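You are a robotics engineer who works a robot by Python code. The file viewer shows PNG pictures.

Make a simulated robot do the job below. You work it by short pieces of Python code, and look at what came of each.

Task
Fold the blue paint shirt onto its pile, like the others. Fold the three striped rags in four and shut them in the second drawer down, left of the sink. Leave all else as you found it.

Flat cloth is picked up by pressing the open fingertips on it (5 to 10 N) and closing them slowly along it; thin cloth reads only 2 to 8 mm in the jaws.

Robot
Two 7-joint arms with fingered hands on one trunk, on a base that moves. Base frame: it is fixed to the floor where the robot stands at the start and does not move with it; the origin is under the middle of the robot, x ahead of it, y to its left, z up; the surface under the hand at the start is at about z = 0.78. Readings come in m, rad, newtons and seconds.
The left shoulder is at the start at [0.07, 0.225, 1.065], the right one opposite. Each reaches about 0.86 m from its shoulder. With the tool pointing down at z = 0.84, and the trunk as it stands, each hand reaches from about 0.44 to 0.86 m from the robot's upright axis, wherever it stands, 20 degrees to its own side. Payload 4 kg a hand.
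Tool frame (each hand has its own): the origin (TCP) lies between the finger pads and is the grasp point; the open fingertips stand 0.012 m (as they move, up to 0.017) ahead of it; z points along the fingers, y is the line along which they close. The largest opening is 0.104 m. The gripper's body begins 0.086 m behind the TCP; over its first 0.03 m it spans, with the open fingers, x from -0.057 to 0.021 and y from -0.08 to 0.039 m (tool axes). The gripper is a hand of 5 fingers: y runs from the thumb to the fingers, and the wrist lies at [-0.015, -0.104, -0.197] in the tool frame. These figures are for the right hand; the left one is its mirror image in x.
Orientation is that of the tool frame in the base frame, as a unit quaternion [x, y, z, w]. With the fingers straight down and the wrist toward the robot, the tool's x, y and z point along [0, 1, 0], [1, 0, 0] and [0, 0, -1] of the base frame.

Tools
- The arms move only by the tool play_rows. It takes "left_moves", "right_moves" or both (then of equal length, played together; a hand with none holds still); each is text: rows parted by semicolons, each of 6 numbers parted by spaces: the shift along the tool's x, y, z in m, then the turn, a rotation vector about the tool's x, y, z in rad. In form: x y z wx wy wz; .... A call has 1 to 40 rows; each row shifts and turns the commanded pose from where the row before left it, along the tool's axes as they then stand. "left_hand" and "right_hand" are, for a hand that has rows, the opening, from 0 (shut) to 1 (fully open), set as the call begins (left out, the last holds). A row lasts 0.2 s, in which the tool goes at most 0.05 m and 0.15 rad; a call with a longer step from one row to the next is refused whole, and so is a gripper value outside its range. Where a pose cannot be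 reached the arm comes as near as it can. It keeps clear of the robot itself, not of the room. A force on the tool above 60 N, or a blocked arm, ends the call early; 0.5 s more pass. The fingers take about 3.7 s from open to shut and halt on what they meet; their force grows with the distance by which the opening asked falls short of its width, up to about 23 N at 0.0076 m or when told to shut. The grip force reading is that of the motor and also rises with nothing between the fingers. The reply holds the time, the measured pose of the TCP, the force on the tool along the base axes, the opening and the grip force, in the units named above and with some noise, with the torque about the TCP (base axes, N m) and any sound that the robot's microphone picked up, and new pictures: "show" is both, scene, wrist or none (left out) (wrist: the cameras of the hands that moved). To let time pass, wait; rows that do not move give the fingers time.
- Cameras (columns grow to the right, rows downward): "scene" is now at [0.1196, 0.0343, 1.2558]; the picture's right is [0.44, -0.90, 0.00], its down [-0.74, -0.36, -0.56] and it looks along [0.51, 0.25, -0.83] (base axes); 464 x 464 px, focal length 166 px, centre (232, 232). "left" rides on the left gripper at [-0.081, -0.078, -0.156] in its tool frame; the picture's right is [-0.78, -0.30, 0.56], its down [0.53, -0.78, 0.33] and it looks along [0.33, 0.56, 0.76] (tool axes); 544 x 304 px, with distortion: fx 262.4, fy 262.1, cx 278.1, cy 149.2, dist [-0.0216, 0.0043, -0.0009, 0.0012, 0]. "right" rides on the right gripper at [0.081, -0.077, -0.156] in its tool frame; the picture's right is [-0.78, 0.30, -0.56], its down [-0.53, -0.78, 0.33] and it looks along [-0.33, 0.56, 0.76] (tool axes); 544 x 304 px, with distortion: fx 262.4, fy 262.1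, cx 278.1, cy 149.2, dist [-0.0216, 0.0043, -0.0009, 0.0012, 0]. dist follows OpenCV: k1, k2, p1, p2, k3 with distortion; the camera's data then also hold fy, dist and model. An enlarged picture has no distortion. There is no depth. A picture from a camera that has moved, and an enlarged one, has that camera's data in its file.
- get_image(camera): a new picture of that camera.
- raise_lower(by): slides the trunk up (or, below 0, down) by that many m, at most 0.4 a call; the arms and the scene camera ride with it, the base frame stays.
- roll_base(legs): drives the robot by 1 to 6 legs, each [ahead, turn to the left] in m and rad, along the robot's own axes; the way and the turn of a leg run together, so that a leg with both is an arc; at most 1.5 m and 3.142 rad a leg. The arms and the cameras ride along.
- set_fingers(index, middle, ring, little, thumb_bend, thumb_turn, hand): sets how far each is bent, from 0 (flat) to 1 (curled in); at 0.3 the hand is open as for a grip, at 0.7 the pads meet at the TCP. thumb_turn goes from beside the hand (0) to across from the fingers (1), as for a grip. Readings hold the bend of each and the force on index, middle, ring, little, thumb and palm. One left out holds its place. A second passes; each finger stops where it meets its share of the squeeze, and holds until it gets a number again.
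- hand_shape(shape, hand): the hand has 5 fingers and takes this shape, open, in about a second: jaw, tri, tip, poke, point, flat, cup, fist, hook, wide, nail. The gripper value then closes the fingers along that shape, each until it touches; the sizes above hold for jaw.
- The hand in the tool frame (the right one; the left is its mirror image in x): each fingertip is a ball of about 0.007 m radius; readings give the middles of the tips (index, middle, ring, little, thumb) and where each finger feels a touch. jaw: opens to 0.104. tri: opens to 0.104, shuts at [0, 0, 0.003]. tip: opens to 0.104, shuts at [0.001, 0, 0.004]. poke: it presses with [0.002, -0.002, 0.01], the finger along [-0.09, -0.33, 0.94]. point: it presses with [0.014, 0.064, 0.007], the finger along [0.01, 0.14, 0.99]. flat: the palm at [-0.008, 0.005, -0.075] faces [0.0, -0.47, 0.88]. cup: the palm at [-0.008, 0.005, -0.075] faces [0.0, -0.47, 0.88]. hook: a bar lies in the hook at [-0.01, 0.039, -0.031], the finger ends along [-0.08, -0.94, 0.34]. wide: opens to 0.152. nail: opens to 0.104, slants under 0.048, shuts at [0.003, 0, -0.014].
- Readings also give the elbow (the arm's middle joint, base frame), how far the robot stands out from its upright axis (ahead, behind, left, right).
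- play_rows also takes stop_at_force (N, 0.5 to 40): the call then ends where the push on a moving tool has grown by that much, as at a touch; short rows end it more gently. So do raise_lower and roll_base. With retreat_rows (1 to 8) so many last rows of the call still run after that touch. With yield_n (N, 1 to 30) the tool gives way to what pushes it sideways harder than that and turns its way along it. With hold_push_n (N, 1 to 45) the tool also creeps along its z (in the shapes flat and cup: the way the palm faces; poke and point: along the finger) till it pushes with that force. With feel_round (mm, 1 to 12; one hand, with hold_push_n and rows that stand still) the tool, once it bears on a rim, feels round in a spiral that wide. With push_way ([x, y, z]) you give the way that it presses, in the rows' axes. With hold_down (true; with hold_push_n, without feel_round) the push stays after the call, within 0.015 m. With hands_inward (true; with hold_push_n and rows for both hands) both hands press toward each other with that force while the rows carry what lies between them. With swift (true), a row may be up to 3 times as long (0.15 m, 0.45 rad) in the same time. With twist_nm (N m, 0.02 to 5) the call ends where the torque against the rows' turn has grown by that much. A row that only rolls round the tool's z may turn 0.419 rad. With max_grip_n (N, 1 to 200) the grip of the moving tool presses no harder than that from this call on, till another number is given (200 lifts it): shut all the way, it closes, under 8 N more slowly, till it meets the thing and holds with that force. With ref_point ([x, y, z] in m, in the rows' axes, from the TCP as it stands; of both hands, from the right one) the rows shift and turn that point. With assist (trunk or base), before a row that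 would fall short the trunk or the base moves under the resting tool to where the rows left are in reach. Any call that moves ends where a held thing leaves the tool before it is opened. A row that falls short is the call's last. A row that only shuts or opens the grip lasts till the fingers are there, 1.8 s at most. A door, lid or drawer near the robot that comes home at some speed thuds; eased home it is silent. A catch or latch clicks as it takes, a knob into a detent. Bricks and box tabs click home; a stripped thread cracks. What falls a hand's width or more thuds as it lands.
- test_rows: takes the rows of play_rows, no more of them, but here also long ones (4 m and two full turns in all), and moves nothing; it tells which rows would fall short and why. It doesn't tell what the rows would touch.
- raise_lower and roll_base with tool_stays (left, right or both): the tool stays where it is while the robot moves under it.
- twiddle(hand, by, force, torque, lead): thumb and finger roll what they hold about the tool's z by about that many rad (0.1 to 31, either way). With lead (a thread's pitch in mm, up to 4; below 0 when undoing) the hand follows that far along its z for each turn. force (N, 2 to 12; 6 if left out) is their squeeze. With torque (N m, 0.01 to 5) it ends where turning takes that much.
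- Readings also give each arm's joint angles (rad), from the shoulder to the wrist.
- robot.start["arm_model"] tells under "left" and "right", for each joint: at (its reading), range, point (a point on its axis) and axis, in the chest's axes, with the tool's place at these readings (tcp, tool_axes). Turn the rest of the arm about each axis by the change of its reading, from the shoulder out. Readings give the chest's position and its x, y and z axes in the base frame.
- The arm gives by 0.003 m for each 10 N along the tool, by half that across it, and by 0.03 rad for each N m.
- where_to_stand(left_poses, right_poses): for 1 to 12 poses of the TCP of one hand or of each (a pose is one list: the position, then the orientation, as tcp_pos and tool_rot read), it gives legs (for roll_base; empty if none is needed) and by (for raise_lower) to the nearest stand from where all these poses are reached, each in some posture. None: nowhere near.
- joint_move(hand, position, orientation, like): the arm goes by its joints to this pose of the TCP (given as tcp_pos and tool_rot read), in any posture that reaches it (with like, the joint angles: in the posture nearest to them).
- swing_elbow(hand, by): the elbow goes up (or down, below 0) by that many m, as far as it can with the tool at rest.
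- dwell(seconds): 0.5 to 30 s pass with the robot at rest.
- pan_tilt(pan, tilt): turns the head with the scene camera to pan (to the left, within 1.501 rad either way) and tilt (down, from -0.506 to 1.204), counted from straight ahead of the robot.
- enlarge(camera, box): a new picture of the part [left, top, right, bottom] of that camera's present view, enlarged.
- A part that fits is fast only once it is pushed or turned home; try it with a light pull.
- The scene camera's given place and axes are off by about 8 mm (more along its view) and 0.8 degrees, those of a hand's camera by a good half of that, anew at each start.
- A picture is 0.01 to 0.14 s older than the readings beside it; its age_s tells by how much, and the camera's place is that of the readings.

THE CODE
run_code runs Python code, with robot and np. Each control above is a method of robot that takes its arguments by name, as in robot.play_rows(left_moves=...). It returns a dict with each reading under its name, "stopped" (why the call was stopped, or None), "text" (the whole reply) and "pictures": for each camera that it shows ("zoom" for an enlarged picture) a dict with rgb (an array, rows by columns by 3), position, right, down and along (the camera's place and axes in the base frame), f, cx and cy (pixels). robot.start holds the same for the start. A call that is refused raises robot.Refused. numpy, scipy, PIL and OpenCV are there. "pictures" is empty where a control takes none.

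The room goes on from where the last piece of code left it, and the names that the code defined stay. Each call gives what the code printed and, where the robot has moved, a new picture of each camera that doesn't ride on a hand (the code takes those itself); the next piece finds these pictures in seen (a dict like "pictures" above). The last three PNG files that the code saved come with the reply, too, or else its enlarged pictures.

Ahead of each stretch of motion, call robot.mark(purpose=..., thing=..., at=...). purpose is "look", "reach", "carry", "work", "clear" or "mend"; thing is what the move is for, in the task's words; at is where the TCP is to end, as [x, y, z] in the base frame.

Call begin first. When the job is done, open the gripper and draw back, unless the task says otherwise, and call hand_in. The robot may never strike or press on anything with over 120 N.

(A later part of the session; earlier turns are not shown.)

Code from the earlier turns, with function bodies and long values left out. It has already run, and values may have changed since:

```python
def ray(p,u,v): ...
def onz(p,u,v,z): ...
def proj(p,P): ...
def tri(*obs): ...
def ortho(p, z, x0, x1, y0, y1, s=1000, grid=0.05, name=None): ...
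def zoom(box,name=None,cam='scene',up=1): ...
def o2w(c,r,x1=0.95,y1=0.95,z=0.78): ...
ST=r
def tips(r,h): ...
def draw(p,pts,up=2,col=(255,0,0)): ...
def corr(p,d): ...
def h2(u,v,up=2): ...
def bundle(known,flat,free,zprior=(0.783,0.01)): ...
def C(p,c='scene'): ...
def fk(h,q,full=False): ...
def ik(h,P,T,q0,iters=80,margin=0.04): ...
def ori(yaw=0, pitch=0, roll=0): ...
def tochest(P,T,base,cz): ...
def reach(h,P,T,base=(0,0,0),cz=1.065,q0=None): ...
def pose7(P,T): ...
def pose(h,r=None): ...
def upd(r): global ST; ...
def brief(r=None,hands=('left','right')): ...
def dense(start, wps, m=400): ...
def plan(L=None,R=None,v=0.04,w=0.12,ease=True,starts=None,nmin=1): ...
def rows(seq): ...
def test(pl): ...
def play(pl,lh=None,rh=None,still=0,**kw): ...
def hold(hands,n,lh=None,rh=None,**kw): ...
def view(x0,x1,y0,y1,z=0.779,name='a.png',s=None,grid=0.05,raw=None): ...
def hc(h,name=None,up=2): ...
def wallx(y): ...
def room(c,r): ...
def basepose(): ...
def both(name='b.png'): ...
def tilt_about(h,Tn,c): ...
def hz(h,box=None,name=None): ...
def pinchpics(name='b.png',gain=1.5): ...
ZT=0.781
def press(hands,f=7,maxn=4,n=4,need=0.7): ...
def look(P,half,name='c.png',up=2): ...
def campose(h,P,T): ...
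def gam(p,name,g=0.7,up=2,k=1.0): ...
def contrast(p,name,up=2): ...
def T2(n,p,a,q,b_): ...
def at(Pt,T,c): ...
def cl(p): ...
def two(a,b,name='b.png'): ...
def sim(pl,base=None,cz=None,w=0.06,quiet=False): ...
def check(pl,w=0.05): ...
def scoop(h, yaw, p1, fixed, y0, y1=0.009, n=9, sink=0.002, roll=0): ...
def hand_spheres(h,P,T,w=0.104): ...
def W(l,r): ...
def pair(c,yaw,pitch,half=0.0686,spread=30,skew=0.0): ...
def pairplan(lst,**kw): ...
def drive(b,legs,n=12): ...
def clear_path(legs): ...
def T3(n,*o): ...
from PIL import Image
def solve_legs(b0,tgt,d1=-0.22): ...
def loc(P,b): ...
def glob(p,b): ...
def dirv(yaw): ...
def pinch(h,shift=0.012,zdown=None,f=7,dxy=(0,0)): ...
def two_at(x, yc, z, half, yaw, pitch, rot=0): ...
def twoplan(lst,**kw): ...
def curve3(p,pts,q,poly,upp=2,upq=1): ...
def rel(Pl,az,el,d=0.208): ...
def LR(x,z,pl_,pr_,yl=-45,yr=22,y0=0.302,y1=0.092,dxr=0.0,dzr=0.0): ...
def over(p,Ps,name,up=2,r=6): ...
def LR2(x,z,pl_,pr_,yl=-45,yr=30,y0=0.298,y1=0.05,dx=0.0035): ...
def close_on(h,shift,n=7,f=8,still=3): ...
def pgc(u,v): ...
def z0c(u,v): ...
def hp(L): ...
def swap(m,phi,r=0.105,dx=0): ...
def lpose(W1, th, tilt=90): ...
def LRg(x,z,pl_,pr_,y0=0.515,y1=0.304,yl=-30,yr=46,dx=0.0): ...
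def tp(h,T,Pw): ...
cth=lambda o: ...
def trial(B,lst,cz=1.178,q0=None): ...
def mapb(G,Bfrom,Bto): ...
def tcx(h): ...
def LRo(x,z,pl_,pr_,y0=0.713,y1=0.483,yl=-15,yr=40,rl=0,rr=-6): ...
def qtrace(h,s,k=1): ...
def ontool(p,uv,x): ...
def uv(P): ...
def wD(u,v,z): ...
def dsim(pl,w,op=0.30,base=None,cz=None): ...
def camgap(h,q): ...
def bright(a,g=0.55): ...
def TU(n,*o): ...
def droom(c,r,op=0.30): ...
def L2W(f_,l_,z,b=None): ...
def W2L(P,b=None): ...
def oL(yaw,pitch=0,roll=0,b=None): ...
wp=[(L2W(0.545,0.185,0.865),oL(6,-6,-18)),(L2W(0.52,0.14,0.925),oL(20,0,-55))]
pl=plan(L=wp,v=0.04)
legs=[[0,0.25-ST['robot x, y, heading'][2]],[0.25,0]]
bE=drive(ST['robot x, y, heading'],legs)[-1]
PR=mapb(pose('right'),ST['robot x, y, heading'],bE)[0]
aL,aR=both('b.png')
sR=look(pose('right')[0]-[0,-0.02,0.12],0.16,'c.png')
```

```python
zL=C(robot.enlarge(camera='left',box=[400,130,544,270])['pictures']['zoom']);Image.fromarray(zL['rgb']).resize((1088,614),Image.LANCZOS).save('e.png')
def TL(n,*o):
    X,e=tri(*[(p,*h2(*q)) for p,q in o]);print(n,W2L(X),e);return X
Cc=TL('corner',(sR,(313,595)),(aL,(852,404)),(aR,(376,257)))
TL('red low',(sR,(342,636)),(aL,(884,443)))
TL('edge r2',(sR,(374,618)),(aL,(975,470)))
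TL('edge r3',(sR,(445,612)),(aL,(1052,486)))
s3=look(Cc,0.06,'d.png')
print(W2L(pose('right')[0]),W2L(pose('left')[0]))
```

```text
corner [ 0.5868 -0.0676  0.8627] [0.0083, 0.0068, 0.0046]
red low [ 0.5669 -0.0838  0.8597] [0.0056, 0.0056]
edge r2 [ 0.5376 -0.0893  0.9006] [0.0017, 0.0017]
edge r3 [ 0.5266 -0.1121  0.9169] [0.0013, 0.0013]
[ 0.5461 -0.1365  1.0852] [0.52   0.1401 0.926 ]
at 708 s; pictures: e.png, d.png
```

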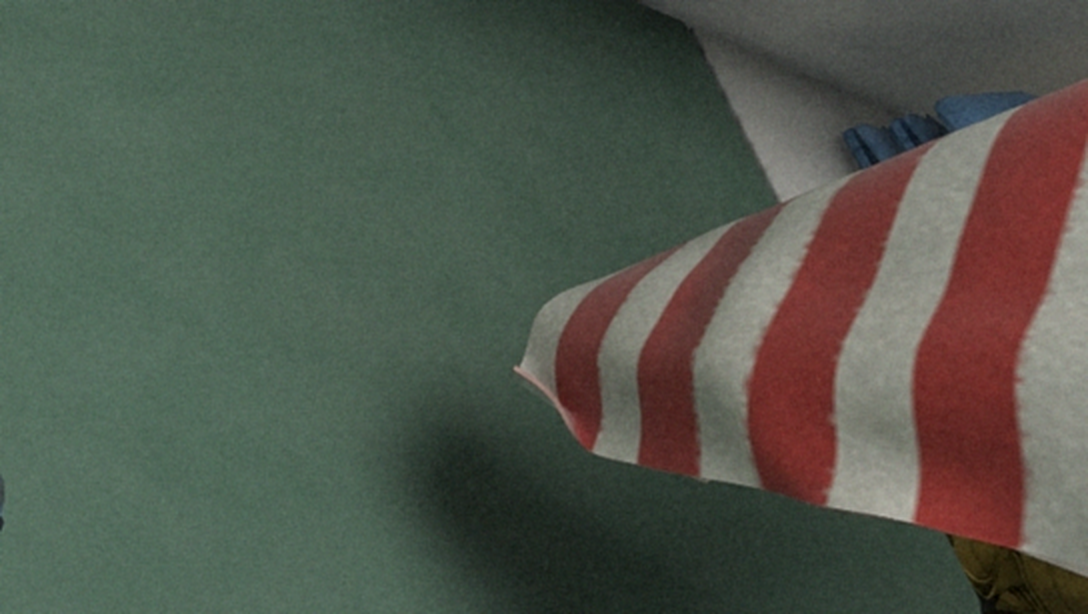

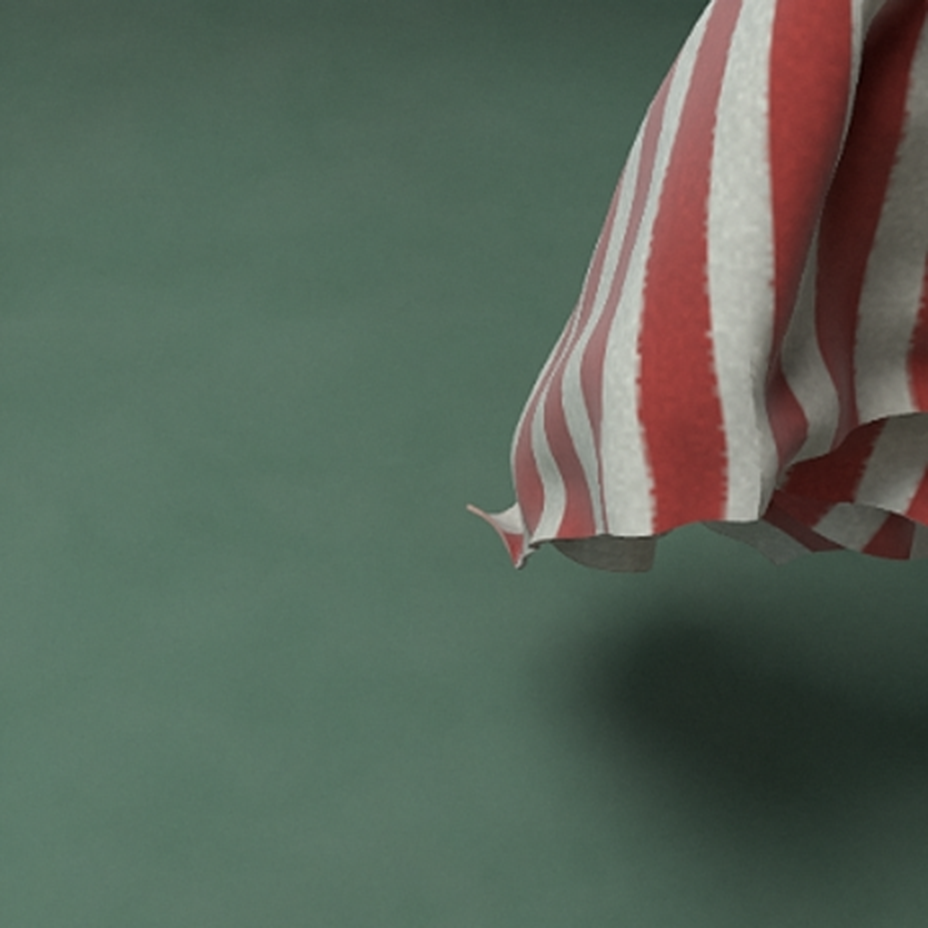

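```python
zR=C(robot.enlarge(camera='right',box=[165,112,245,172])['pictures']['zoom']);Image.fromarray(zR['rgb']).resize((1088,614),Image.LANCZOS).save('b.png')
zL=C(robot.enlarge(camera='left',box=[410,170,490,235])['pictures']['zoom']);Image.fromarray(zL['rgb']).resize((1088,614),Image.LANCZOS).save('e.png')
s3=look(Cc,0.06,'d.png')
print(W2L(zR['position']),W2L(zL['position']),W2L(s3['position']))
```

```text
[ 0.5403 -0.053   1.2578] [0.4261 0.1917 1.0864] [ 0.1387 -0.001   1.3852]
at 708 s; pictures: b.png, e.png, d.png
```

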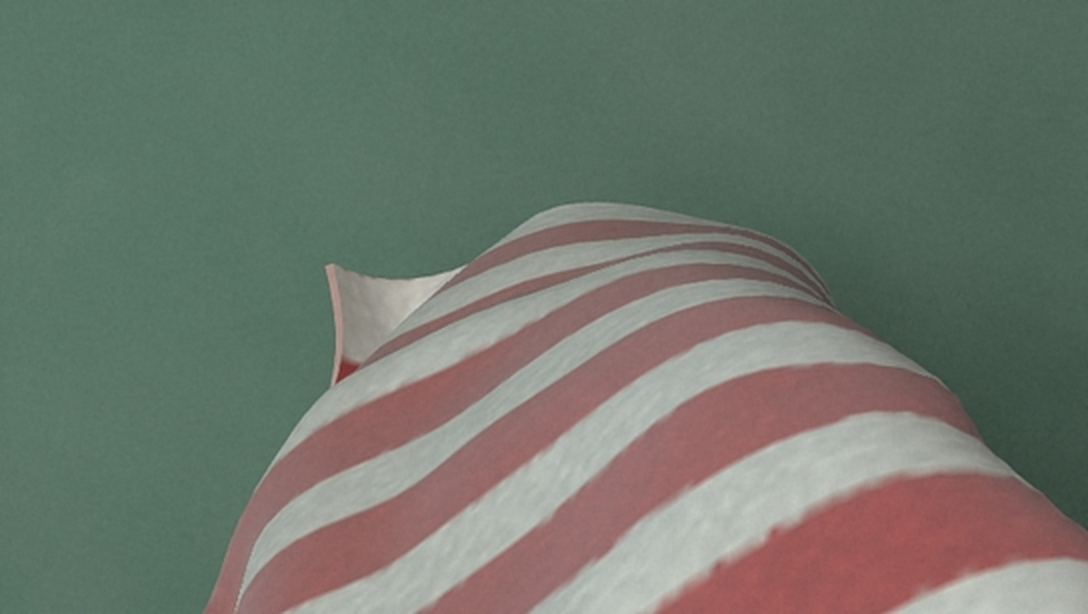

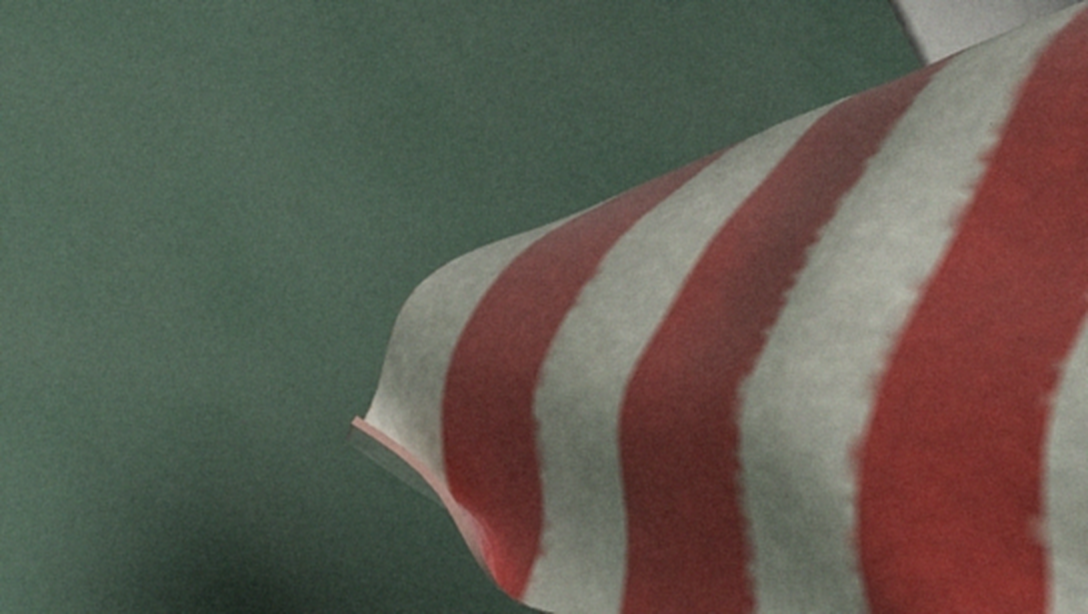

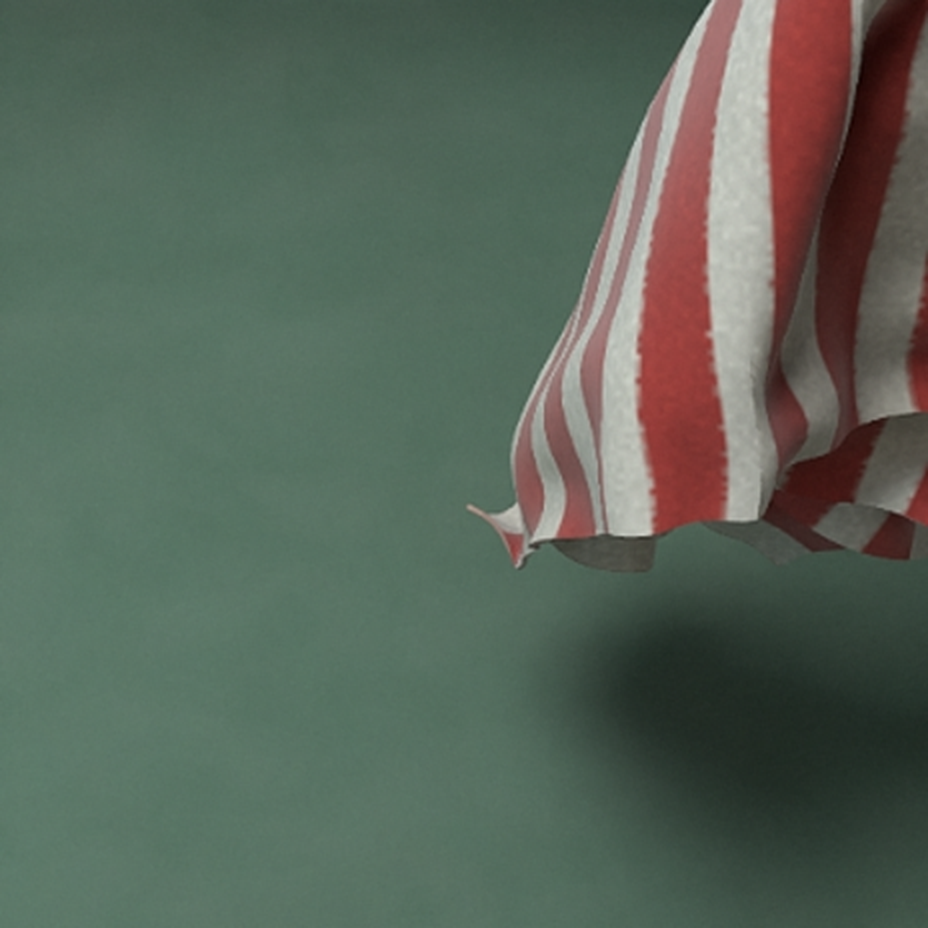

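```python
Cc=TL('tip',(s3,(468,507)),(zL,(354,421)),(zR,(329,267)))
TL('tip LR',(zL,(354,421)),(zR,(329,267)))
TL('tip Ls',(s3,(468,507)),(zL,(354,421)))
TL('w/r border on edge',(s3,(501,532)),(zL,(440,492)),(zR,(338,358)))
TL('low',(s3,(519,567)),(zL,(497,582)))
TL('r/w border on edge',(s3,(526,552)),(zL,(522,600)))
TL('white edge bulge',(zL,(420,285)),(zR,(575,205)))
TL('A',(sR,(716,510)),(aR,(590,520)))
print('aR A?',proj(aR,L2W(0.49,-0.2,0.95))*2)
```

```text
tip [ 0.577  -0.0679  0.875 ] [0.009, 0.0073, 0.0021]
tip LR [ 0.5793 -0.0679  0.8821] [0.0012, 0.0012]
tip Ls [ 0.5734 -0.0654  0.8783] [0.0079, 0.0079]
w/r border on edge [ 0.5674 -0.0755  0.8766] [0.009, 0.0076, 0.0018]
low [ 0.5538 -0.0776  0.8783] [0.0083, 0.0083]
r/w border on edge [ 0.5532 -0.0789  0.8811] [0.0057, 0.0057]
white edge bulge [ 0.604  -0.0903  0.8822] [0.001, 0.001]
A [ 0.5064 -0.2011  1.0049] [0.0207, 0.0207]
aR A? [[501.388  499.2249]]
at 708 s; pictures: none, as the robot has not moved
```

```python
TRr=pose('right')[1]
wR=[(L2W(0.505,-0.02,1.045),oL(0,-18)),(L2W(0.487,0.030,0.995),oL(0,-15)),(L2W(0.490,0.018,0.965),oL(0,-14)),(L2W(0.503,-0.035,0.915),oL(0,-12)),(L2W(0.522,-0.105,0.855),oL(0,-10))]
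wL=[(L2W(0.51,0.20,0.925),oL(-15,8,-33)),(L2W(0.50,0.225,0.91),oL(-45,14,-12)),(L2W(0.50,0.222,0.905),oL(-52,14,-8)),(L2W(0.503,0.19,0.89),oL(-65,10,-3)),(L2W(0.51,0.135,0.87),oL(-75,6,0))]
pl=plan(L=wL,R=wR,v=0.03,w=0.12)
ok=check(pl,w=W(0.05,0.0));qtrace('left',pl['left'],4);qtrace('right',pl['right'],4);print(ZT)
```

```text
left err 0.0003 at 5/19 {'wall': (0.428, 19, 5), 'shelf': (0.258, 19, 7), 'tips': (0.073, 19, 3), 'table': (0.116, 19, 4)} q end [ 0.88  0.85 -1.04  1.74  1.58 -1.   -0.66]
right err 0.0003 at 1/19 {'wall': (0.329, 0, 7), 'shelf': (0.121, 0, 7), 'tips': (0.061, 19, 0), 'table': (0.09, 19, 4)} q end [ 1.22  0.63 -1.51  1.86  0.81 -1.37  1.29]
hands apart 0.113 at row 19 (6,12)
19 rows: ['every row is in reach']
0 [0.498 0.34  0.926] 0.0 [ 0.24  0.89 -0.55  2.16  0.46 -0.72  1.66]
4 [0.484 0.377 0.926] 0.0 [ 0.56  1.17 -0.84  2.05  1.04 -0.49  1.04]
8 [0.469 0.405 0.923] 0.0 [ 0.72  1.21 -0.93  1.93  1.61 -0.6   0.14]
12 [0.46  0.417 0.907] 0.0 [ 0.72  1.18 -0.9   1.87  1.77 -0.74 -0.46]
16 [0.475 0.37  0.884] 0.0 [ 0.83  0.98 -0.98  1.79  1.66 -0.94 -0.64]
19 [0.489 0.333 0.87 ] 0.0 [ 0.88  0.85 -1.04  1.74  1.58 -1.   -0.66]
0 [0.586 0.076 1.085] 0.0 [ 1.56  0.57 -1.18  1.6   1.34 -1.81  0.96]
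4 [0.542 0.145 1.064] 0.0 [ 1.54  0.43 -1.22  1.69  1.28 -1.8   1.17]
8 [0.507 0.199 1.033] 0.0 [ 1.5   0.3  -1.28  1.73  1.2  -1.78  1.33]
12 [0.493 0.221 0.979] 0.0 [ 1.42  0.26 -1.37  1.77  1.07 -1.71  1.42]
16 [0.531 0.146 0.896] 0.0 [ 1.29  0.51 -1.47  1.87  0.89 -1.51  1.35]
19 [0.555 0.101 0.855] 0.0 [ 1.22  0.63 -1.51  1.86  0.81 -1.37  1.29]
0.781
at 708 s; pictures: scene
```

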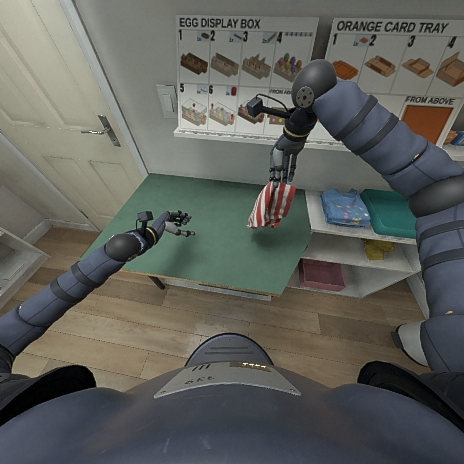

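```python
if ok:
    robot.mark(purpose="mend",thing="the red striped rag",at=list(map(float,wR[-1][0])))
    play(pl,lh=0.4);brief()
    aL,aR=both('b.png');sR=look(L2W(0.52,-0.02,0.79),0.2,'c.png')
```

```text
t 712.2 stopped: None | base [0.0261, 0.0859, 0.226] chest [0.0239, 0.0863, 1.1858]
  left [0.49   0.3326 0.8696] z [ 0.05 -0.09 -0.99] y [ 0.47 -0.88  0.1 ] F [-0.4, 1.1, 0.8] w 0.0427 g 0.1 ff [0.0, 0.0, 0.0, 0.0, 0.0, 0.1] q [ 0.87  0.84 -1.02  1.74  1.56 -1.01 -0.66] elb [0.169, 0.591, 1.044]
  right [0.556  0.1008 0.8545] z [-0.17 -0.04 -0.98] y [ 0.96  0.22 -0.17] F [-0.8, 0.5, 1.2] w 0.0 g 23.1 ff [0.1, 0.0, 0.0, 0.0, 0.0, 0.1] q [ 1.24  0.64 -1.54  1.86  0.82 -1.35  1.3 ] elb [0.439, -0.233, 1.098]
  >> ["left joints allow a turn about the tool's z of: [2.618, -2.094]", "right joints allow a turn about the tool's z of: [2.094, -3.665]", 'stops so far: 2, the hardest at 81 N']
at 712 s; pictures: scene, b.png, c.png
```

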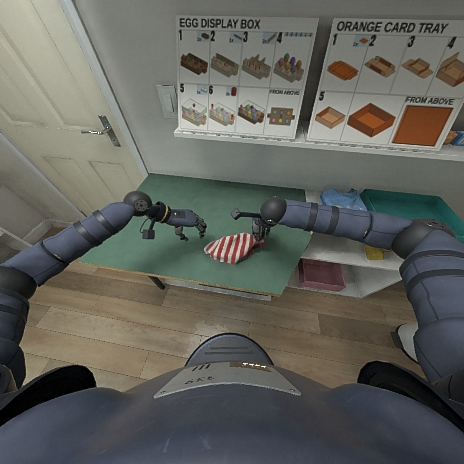

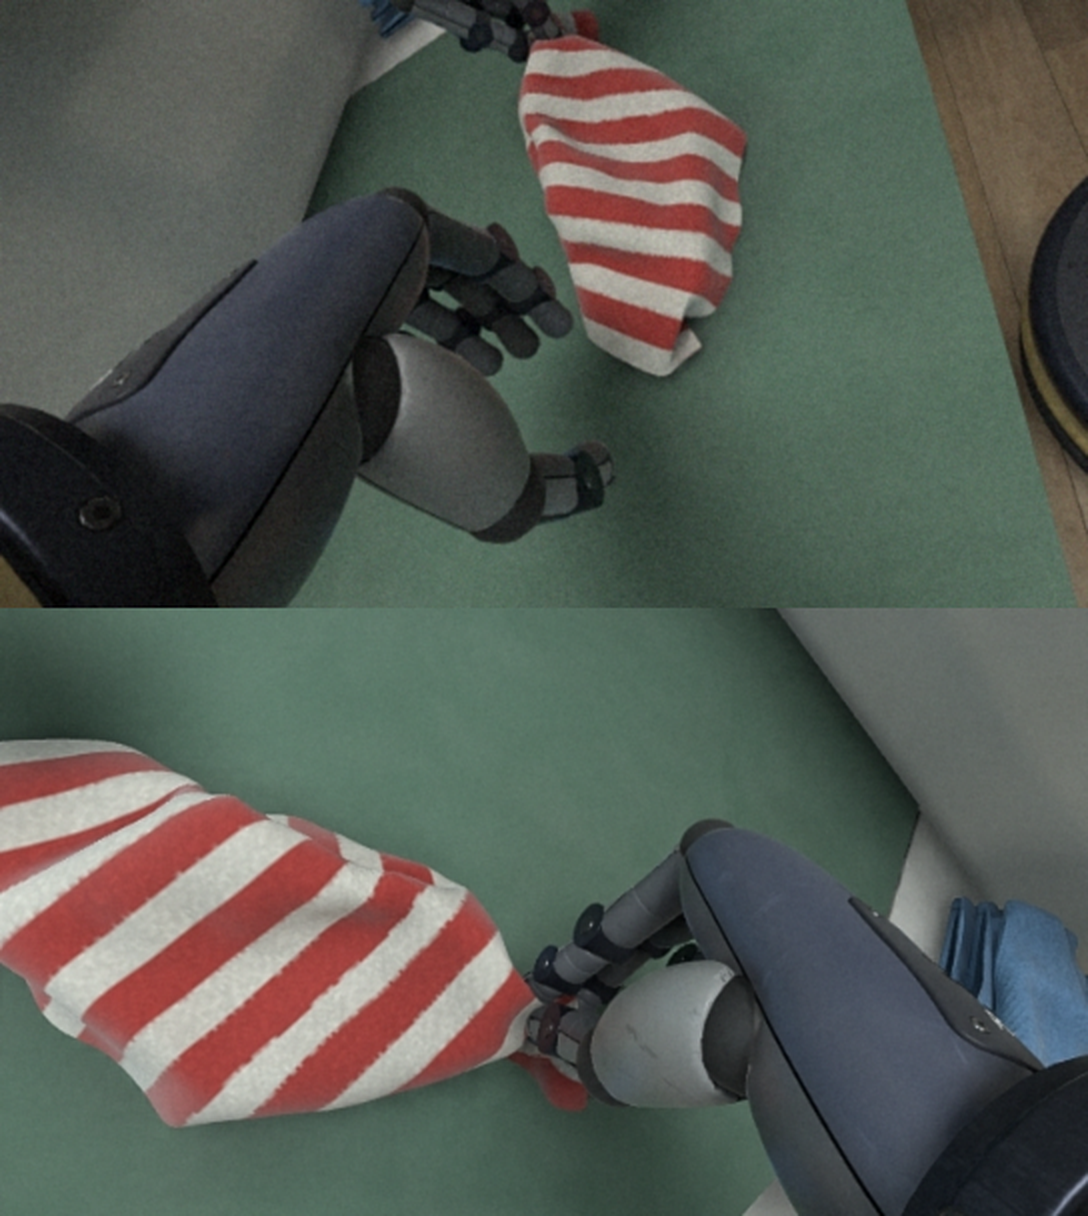

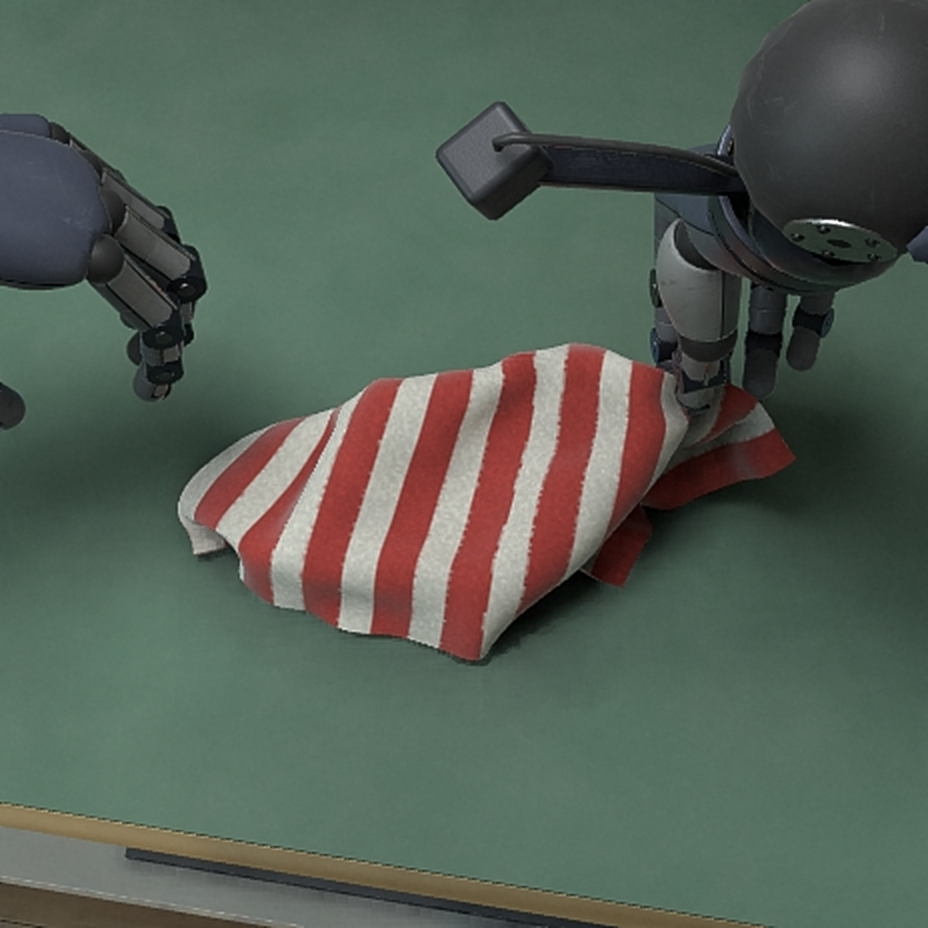

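```python
zL=C(robot.enlarge(camera='left',box=[270,110,400,205])['pictures']['zoom']);Image.fromarray(zL['rgb']).resize((1088,614),Image.LANCZOS).save('e.png')
s3=look(L2W(0.50,0.06,0.79),0.07,'d.png')
TL('tip',(sR,(195,553)),(aL,(701,348)))
TL('arch',(sR,(180,512)),(aL,(662,375)))
TL('near edge r/w',(sR,(240,580)),(aL,(712,312)))
TL('near corner fold',(sR,(480,659)),(aL,(745,135)),(aR,(178,519)))
```

```text
tip [0.4847 0.0961 0.786 ] [0.0014, 0.0014]
arch [0.5054 0.1041 0.7861] [0.0021, 0.0021]
near edge r/w [0.4766 0.0769 0.7799] [0.0026, 0.0026]
near corner fold [ 0.4371 -0.0222  0.7823] [0.0011, 0.0024, 0.0017]
at 712 s; pictures: e.png, d.png
```

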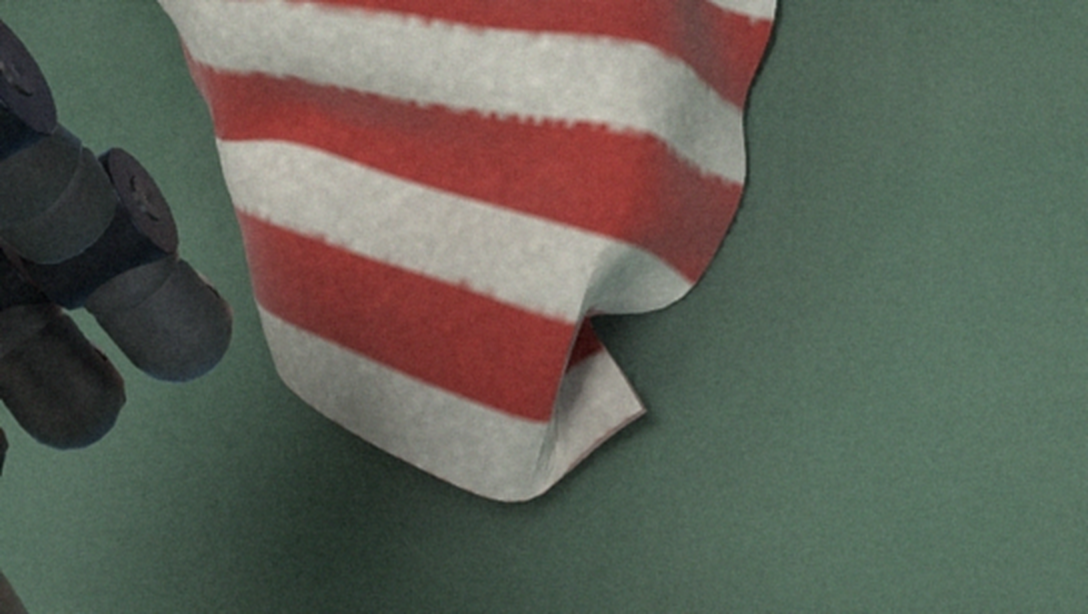

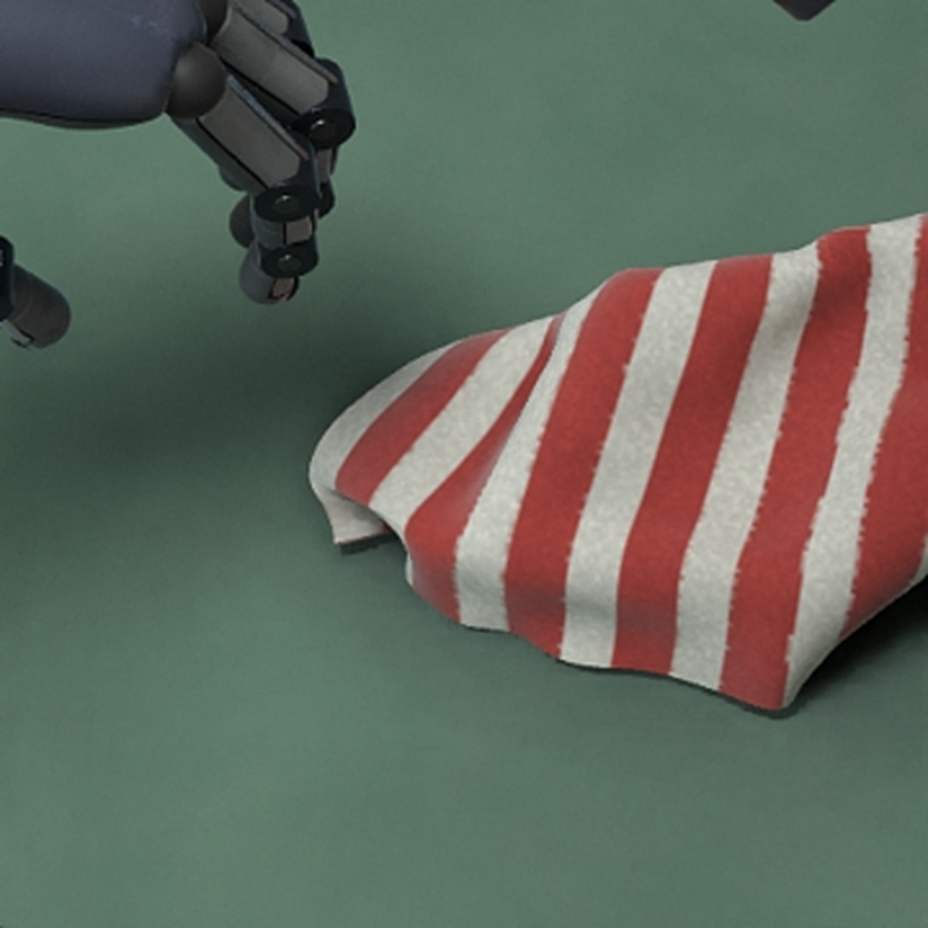

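```python
for q in ((285,380),(520,500),(580,325),(552,420),(645,410)): print(q,W2L(onz(zL,*h2(*q),0.795)),W2L(onz(zL,*h2(*q),0.784)))
TC=oL(-45,1,0)
wL=[(L2W(0.497,0.100,0.835),oL(-52,2,0)),(L2W(0.494,0.088,0.812),TC),(L2W(0.494,0.088,0.797),TC)]
pl=plan(L=wL,v=0.02,w=0.12)
if check(pl,w=W(0.03,0.0)):
    robot.mark(purpose="mend",thing="the red striped rag",at=list(map(float,L2W(0.494,0.088,0.79))))
    play(pl,lh=0.28);press(['left'],f=7);brief(hands=('left',));print([W2L(t) for t in tips(ST,'left')])
    zL=hz('left',[220,130,380,270],'e.png');s3=look(L2W(0.50,0.07,0.79),0.07,'d.png')
```

```text
(285, 380) [0.5335 0.0637 0.795 ] [0.5399 0.0572 0.784 ]
(520, 500) [0.4946 0.0968 0.795 ] [0.499  0.0919 0.784 ]
(580, 325) [0.4805 0.0716 0.795 ] [0.4842 0.0655 0.784 ]
(552, 420) [0.4875 0.0857 0.795 ] [0.4916 0.0802 0.784 ]
(645, 410) [0.4732 0.0885 0.795 ] [0.4765 0.0832 0.784 ]
left err 0.0003 at 3/7 {'wall': (0.43, 1, 5), 'shelf': (0.258, 0, 7), 'tips': (0.003, 7, 3), 'table': (0.039, 7, 4)} q end [ 0.73  0.72 -1.13  1.88  0.78 -0.95  0.28]
hands apart 0.101 at row 5 (12,12)
7 rows: ['every row is in reach']
t 716.1 stopped: None | base [0.0261, 0.0859, 0.226] chest [0.0236, 0.0863, 1.1859]
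  left [0.4857 0.2832 0.7926] z [ 0.01 -0.01 -1.  ] y [ 0.85 -0.53  0.02] F [-1.4, -0.8, 7.0] w 0.0307 g 0.2 ff [0.0, 0.0, 0.1, 0.0, 2.9, 0.1] q [ 0.71  0.71 -1.11  1.87  0.78 -0.95  0.26] elb [0.169, 0.558, 0.993]
  >> ["left joints allow a turn about the tool's z of: [3.316, -1.92]", 'stops so far: 2, the hardest at 81 N']
[array([0.5055, 0.0687, 0.7885]), array([0.5174, 0.0796, 0.7884]), array([0.5294, 0.0911, 0.7925]), array([0.5418, 0.1011, 0.8047]), array([0.4782, 0.1031, 0.7898])]
at 716 s; pictures: scene, e.png, d.png
```

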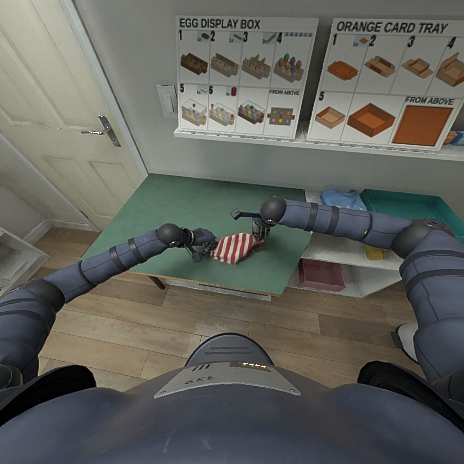

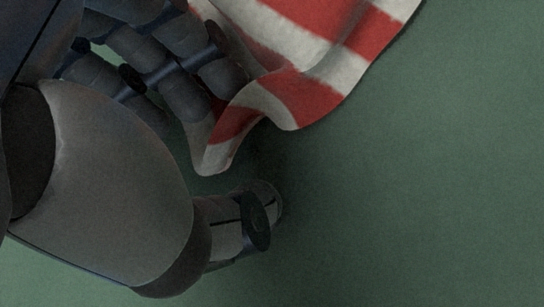

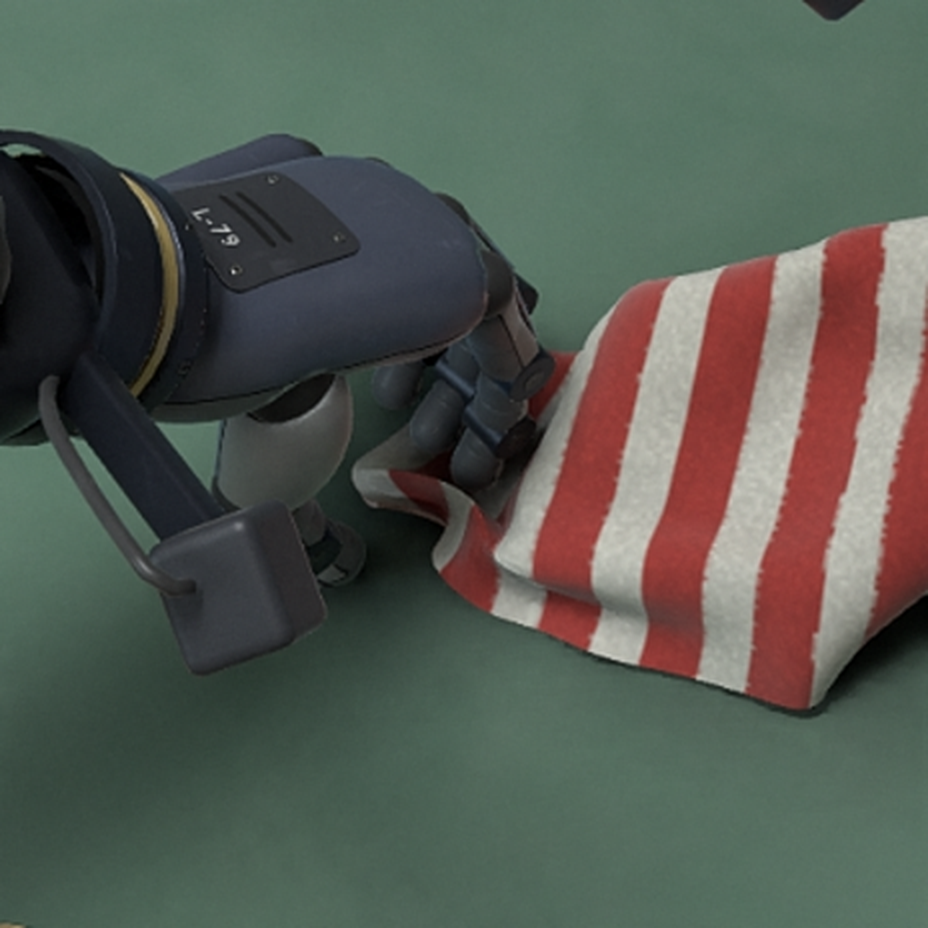

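```python
close_on('left',0.011,n=6,f=6,still=3)
zL=hz('left',[220,130,380,270],'e.png');s3=look(L2W(0.50,0.07,0.79),0.07,'d.png')
```

```text
t 718.4 stopped: None | base [0.0261, 0.0859, 0.226] chest [0.0235, 0.0862, 1.1858]
  left [0.4947 0.2778 0.7939] z [ 0.01 -0.01 -1.  ] y [ 0.85 -0.53  0.02] F [-1.8, 0.2, 4.7] w 0.0 g 16.1 ff [0.0, 0.0, 0.0, 0.1, 0.2, 0.0] q [ 0.73  0.68 -1.11  1.84  0.78 -0.96  0.25] elb [0.177, 0.552, 0.992]
  >> ["left joints allow a turn about the tool's z of: [3.142, -1.745]", 'stops so far: 2, the hardest at 81 N']
[[-0.0062, 0.003, 0.0041], [0.0098, 0.0017, 0.0048], [0.0278, -0.0006, -0.0004], [0.0427, 0.0006, -0.0121], [0.0012, -0.0093, 0.0045]] [0.7, 0.71, 0.72, 0.72, 0.7, 1.0]
at 719 s; pictures: scene, e.png, d.png
```

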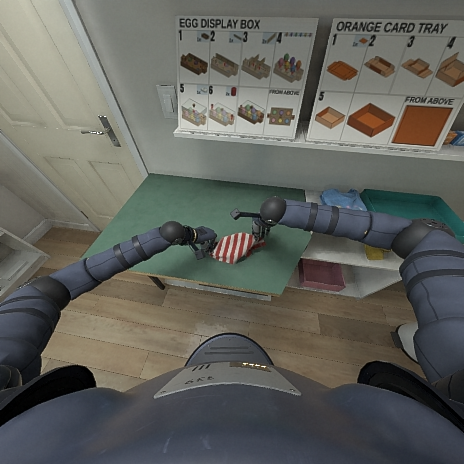

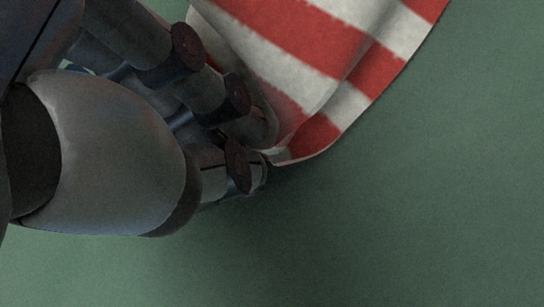

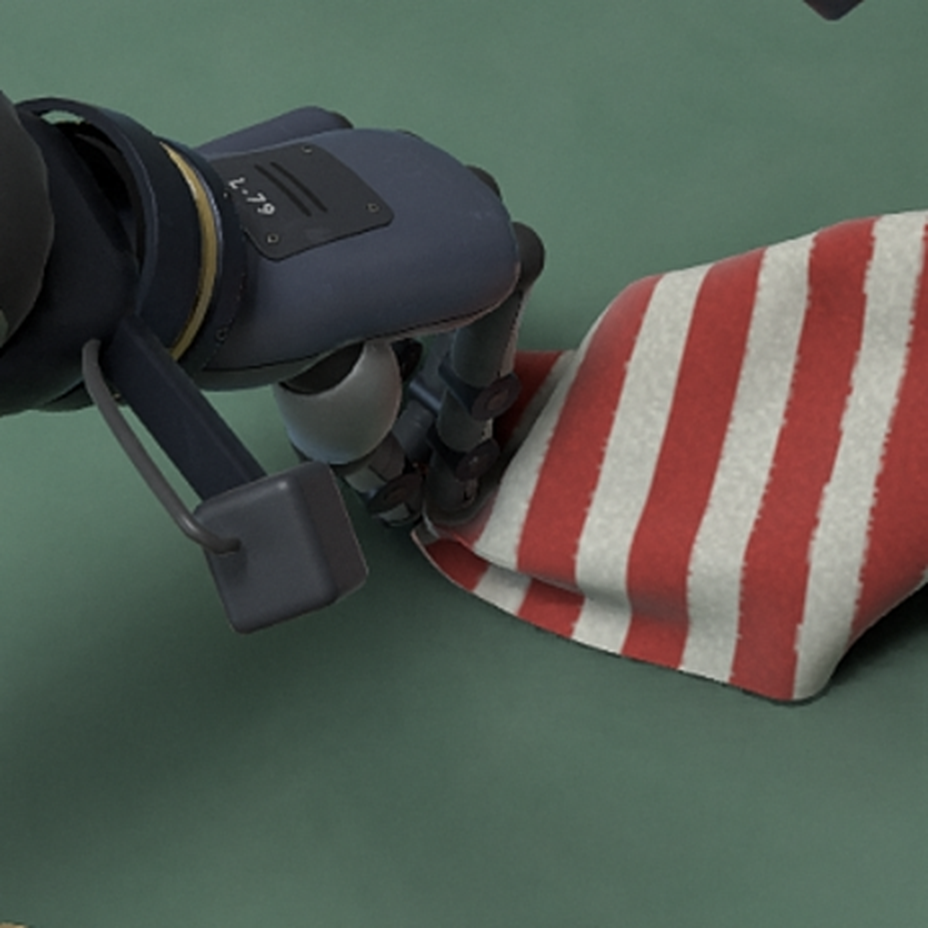

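```python
PL,TLf=pose('left');print(W2L(PL))
wL=[(L2W(0.503,0.080,0.805),oL(-45,2,0)),(L2W(0.503,0.075,0.85),oL(-45,6,0)),(L2W(0.505,0.05,0.98),oL(-42,22,0)),(L2W(0.505,0.04,1.10),oL(-40,38,0)),(L2W(0.505,0.04,1.185),oL(-40,48,0))]
wR=[(L2W(0.522,-0.105,0.857),oL(0,-10)),(L2W(0.52,-0.118,0.885),oL(0,-9,3)),(L2W(0.51,-0.17,0.92),oL(0,-5,22)),(L2W(0.50,-0.18,0.93),oL(0,0,42)),(L2W(0.495,-0.17,0.935),oL(0,0,55))]
pl1=plan(L=wL[:1],R=wR[:1],nmin=4,ease=False)
pl2=plan(L=wL[1:],R=wR[1:],v=0.03,starts={'left':wL[0],'right':wR[0]})
pl={h:pl1[h]+pl2[h][1:] for h in pl1}
ok=check(pl,w=W(0.0,0.05));qtrace('left',pl['left'],4);qtrace('right',pl['right'],4)
if ok:
    robot.mark(purpose="mend",thing="the red striped rag",at=list(map(float,wL[-1][0])))
    play(pl,rh=0.5,still=2);brief()
    aL,aR=both('b.png');sR=look(L2W(0.505,0.04,0.98),0.24,'c.png')
```

```text
[0.5022 0.0807 0.7939]
left err 0.0002 at 5/19 {'wall': (0.429, 0, 7), 'shelf': (0.234, 12, 5), 'tips': (-0.0, 0, 3), 'table': (0.035, 0, 4)} q end [ 0.96  0.71 -0.65  2.34  0.66 -0.99  0.67]
right err 0.0003 at 18/19 {'wall': (0.37, 0, 5), 'shelf': (0.198, 11, 6), 'tips': (0.056, 0, 0), 'table': (0.087, 0, 4)} q end [ 0.99  1.28 -1.41  2.03  1.44 -0.2   0.96]
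hands apart 0.094 at row 4 (12,12)
19 rows: ['every row is in reach']
0 [0.495 0.278 0.794] 0.0 [ 0.73  0.68 -1.11  1.84  0.78 -0.96  0.25]
4 [0.496 0.277 0.805] 0.0 [ 0.73  0.69 -1.1   1.86  0.78 -0.96  0.26]
8 [0.5   0.263 0.902] 0.0 [ 0.77  0.75 -0.99  2.07  0.76 -0.98  0.38]
12 [0.505 0.245 1.012] 0.0 [ 0.82  0.75 -0.86  2.24  0.69 -1.    0.54]
16 [0.507 0.239 1.123] 0.0 [ 0.89  0.73 -0.72  2.33  0.65 -1.    0.64]
19 [0.507 0.239 1.185] 0.0 [ 0.96  0.71 -0.65  2.34  0.66 -0.99  0.67]
0 [0.556 0.101 0.855] 0.0 [ 1.25  0.63 -1.54  1.86  0.82 -1.35  1.3 ]
4 [0.556 0.101 0.857] 0.0 [ 1.25  0.64 -1.54  1.86  0.82 -1.35  1.3 ]
8 [0.558 0.066 0.903] 0.0 [ 1.25  0.87 -1.44  2.01  0.91 -1.21  1.28]
12 [0.558 0.03  0.923] 0.0 [ 1.14  1.13 -1.36  2.08  1.02 -0.83  1.24]
16 [0.549 0.024 0.932] 0.0 [ 1.01  1.27 -1.36  2.06  1.17 -0.39  1.16]
19 [0.544 0.032 0.935] 0.0 [ 0.99  1.28 -1.41  2.03  1.44 -0.2   0.96]
t 723.2 stopped: None | base [0.0261, 0.0859, 0.226] chest [0.024, 0.0862, 1.185]
  left [0.5069 0.2396 1.1837] z [ 0.66 -0.34 -0.67] y [ 0.6  -0.3   0.74] F [0.2, -1.4, -2.0] w 0.0 g 15.7 ff [0.1, 0.0, 0.0, 0.0, 0.1, 0.1] q [ 0.95  0.7  -0.64  2.35  0.66 -1.    0.67] elb [0.21, 0.57, 1.047]
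  right [0.5446 0.0317 0.9351] z [-0.18  0.8  -0.57] y [0.97 0.23 0.  ] F [0.7, -0.5, 0.7] w 0.0521 g 0.1 ff [0.0, 0.0, 0.1, 0.1, 0.0, 0.1] q [ 1.    1.28 -1.42  2.03  1.46 -0.2   0.93] elb [0.307, -0.398, 1.127]
  >> ["left joints allow a turn about the tool's z of: [3.84, -1.047]", "right joints allow a turn about the tool's z of: [0.0, 0.0]", 'stops so far: 2, the hardest at 81 N']
at 724 s; pictures: scene, b.png, c.png
```

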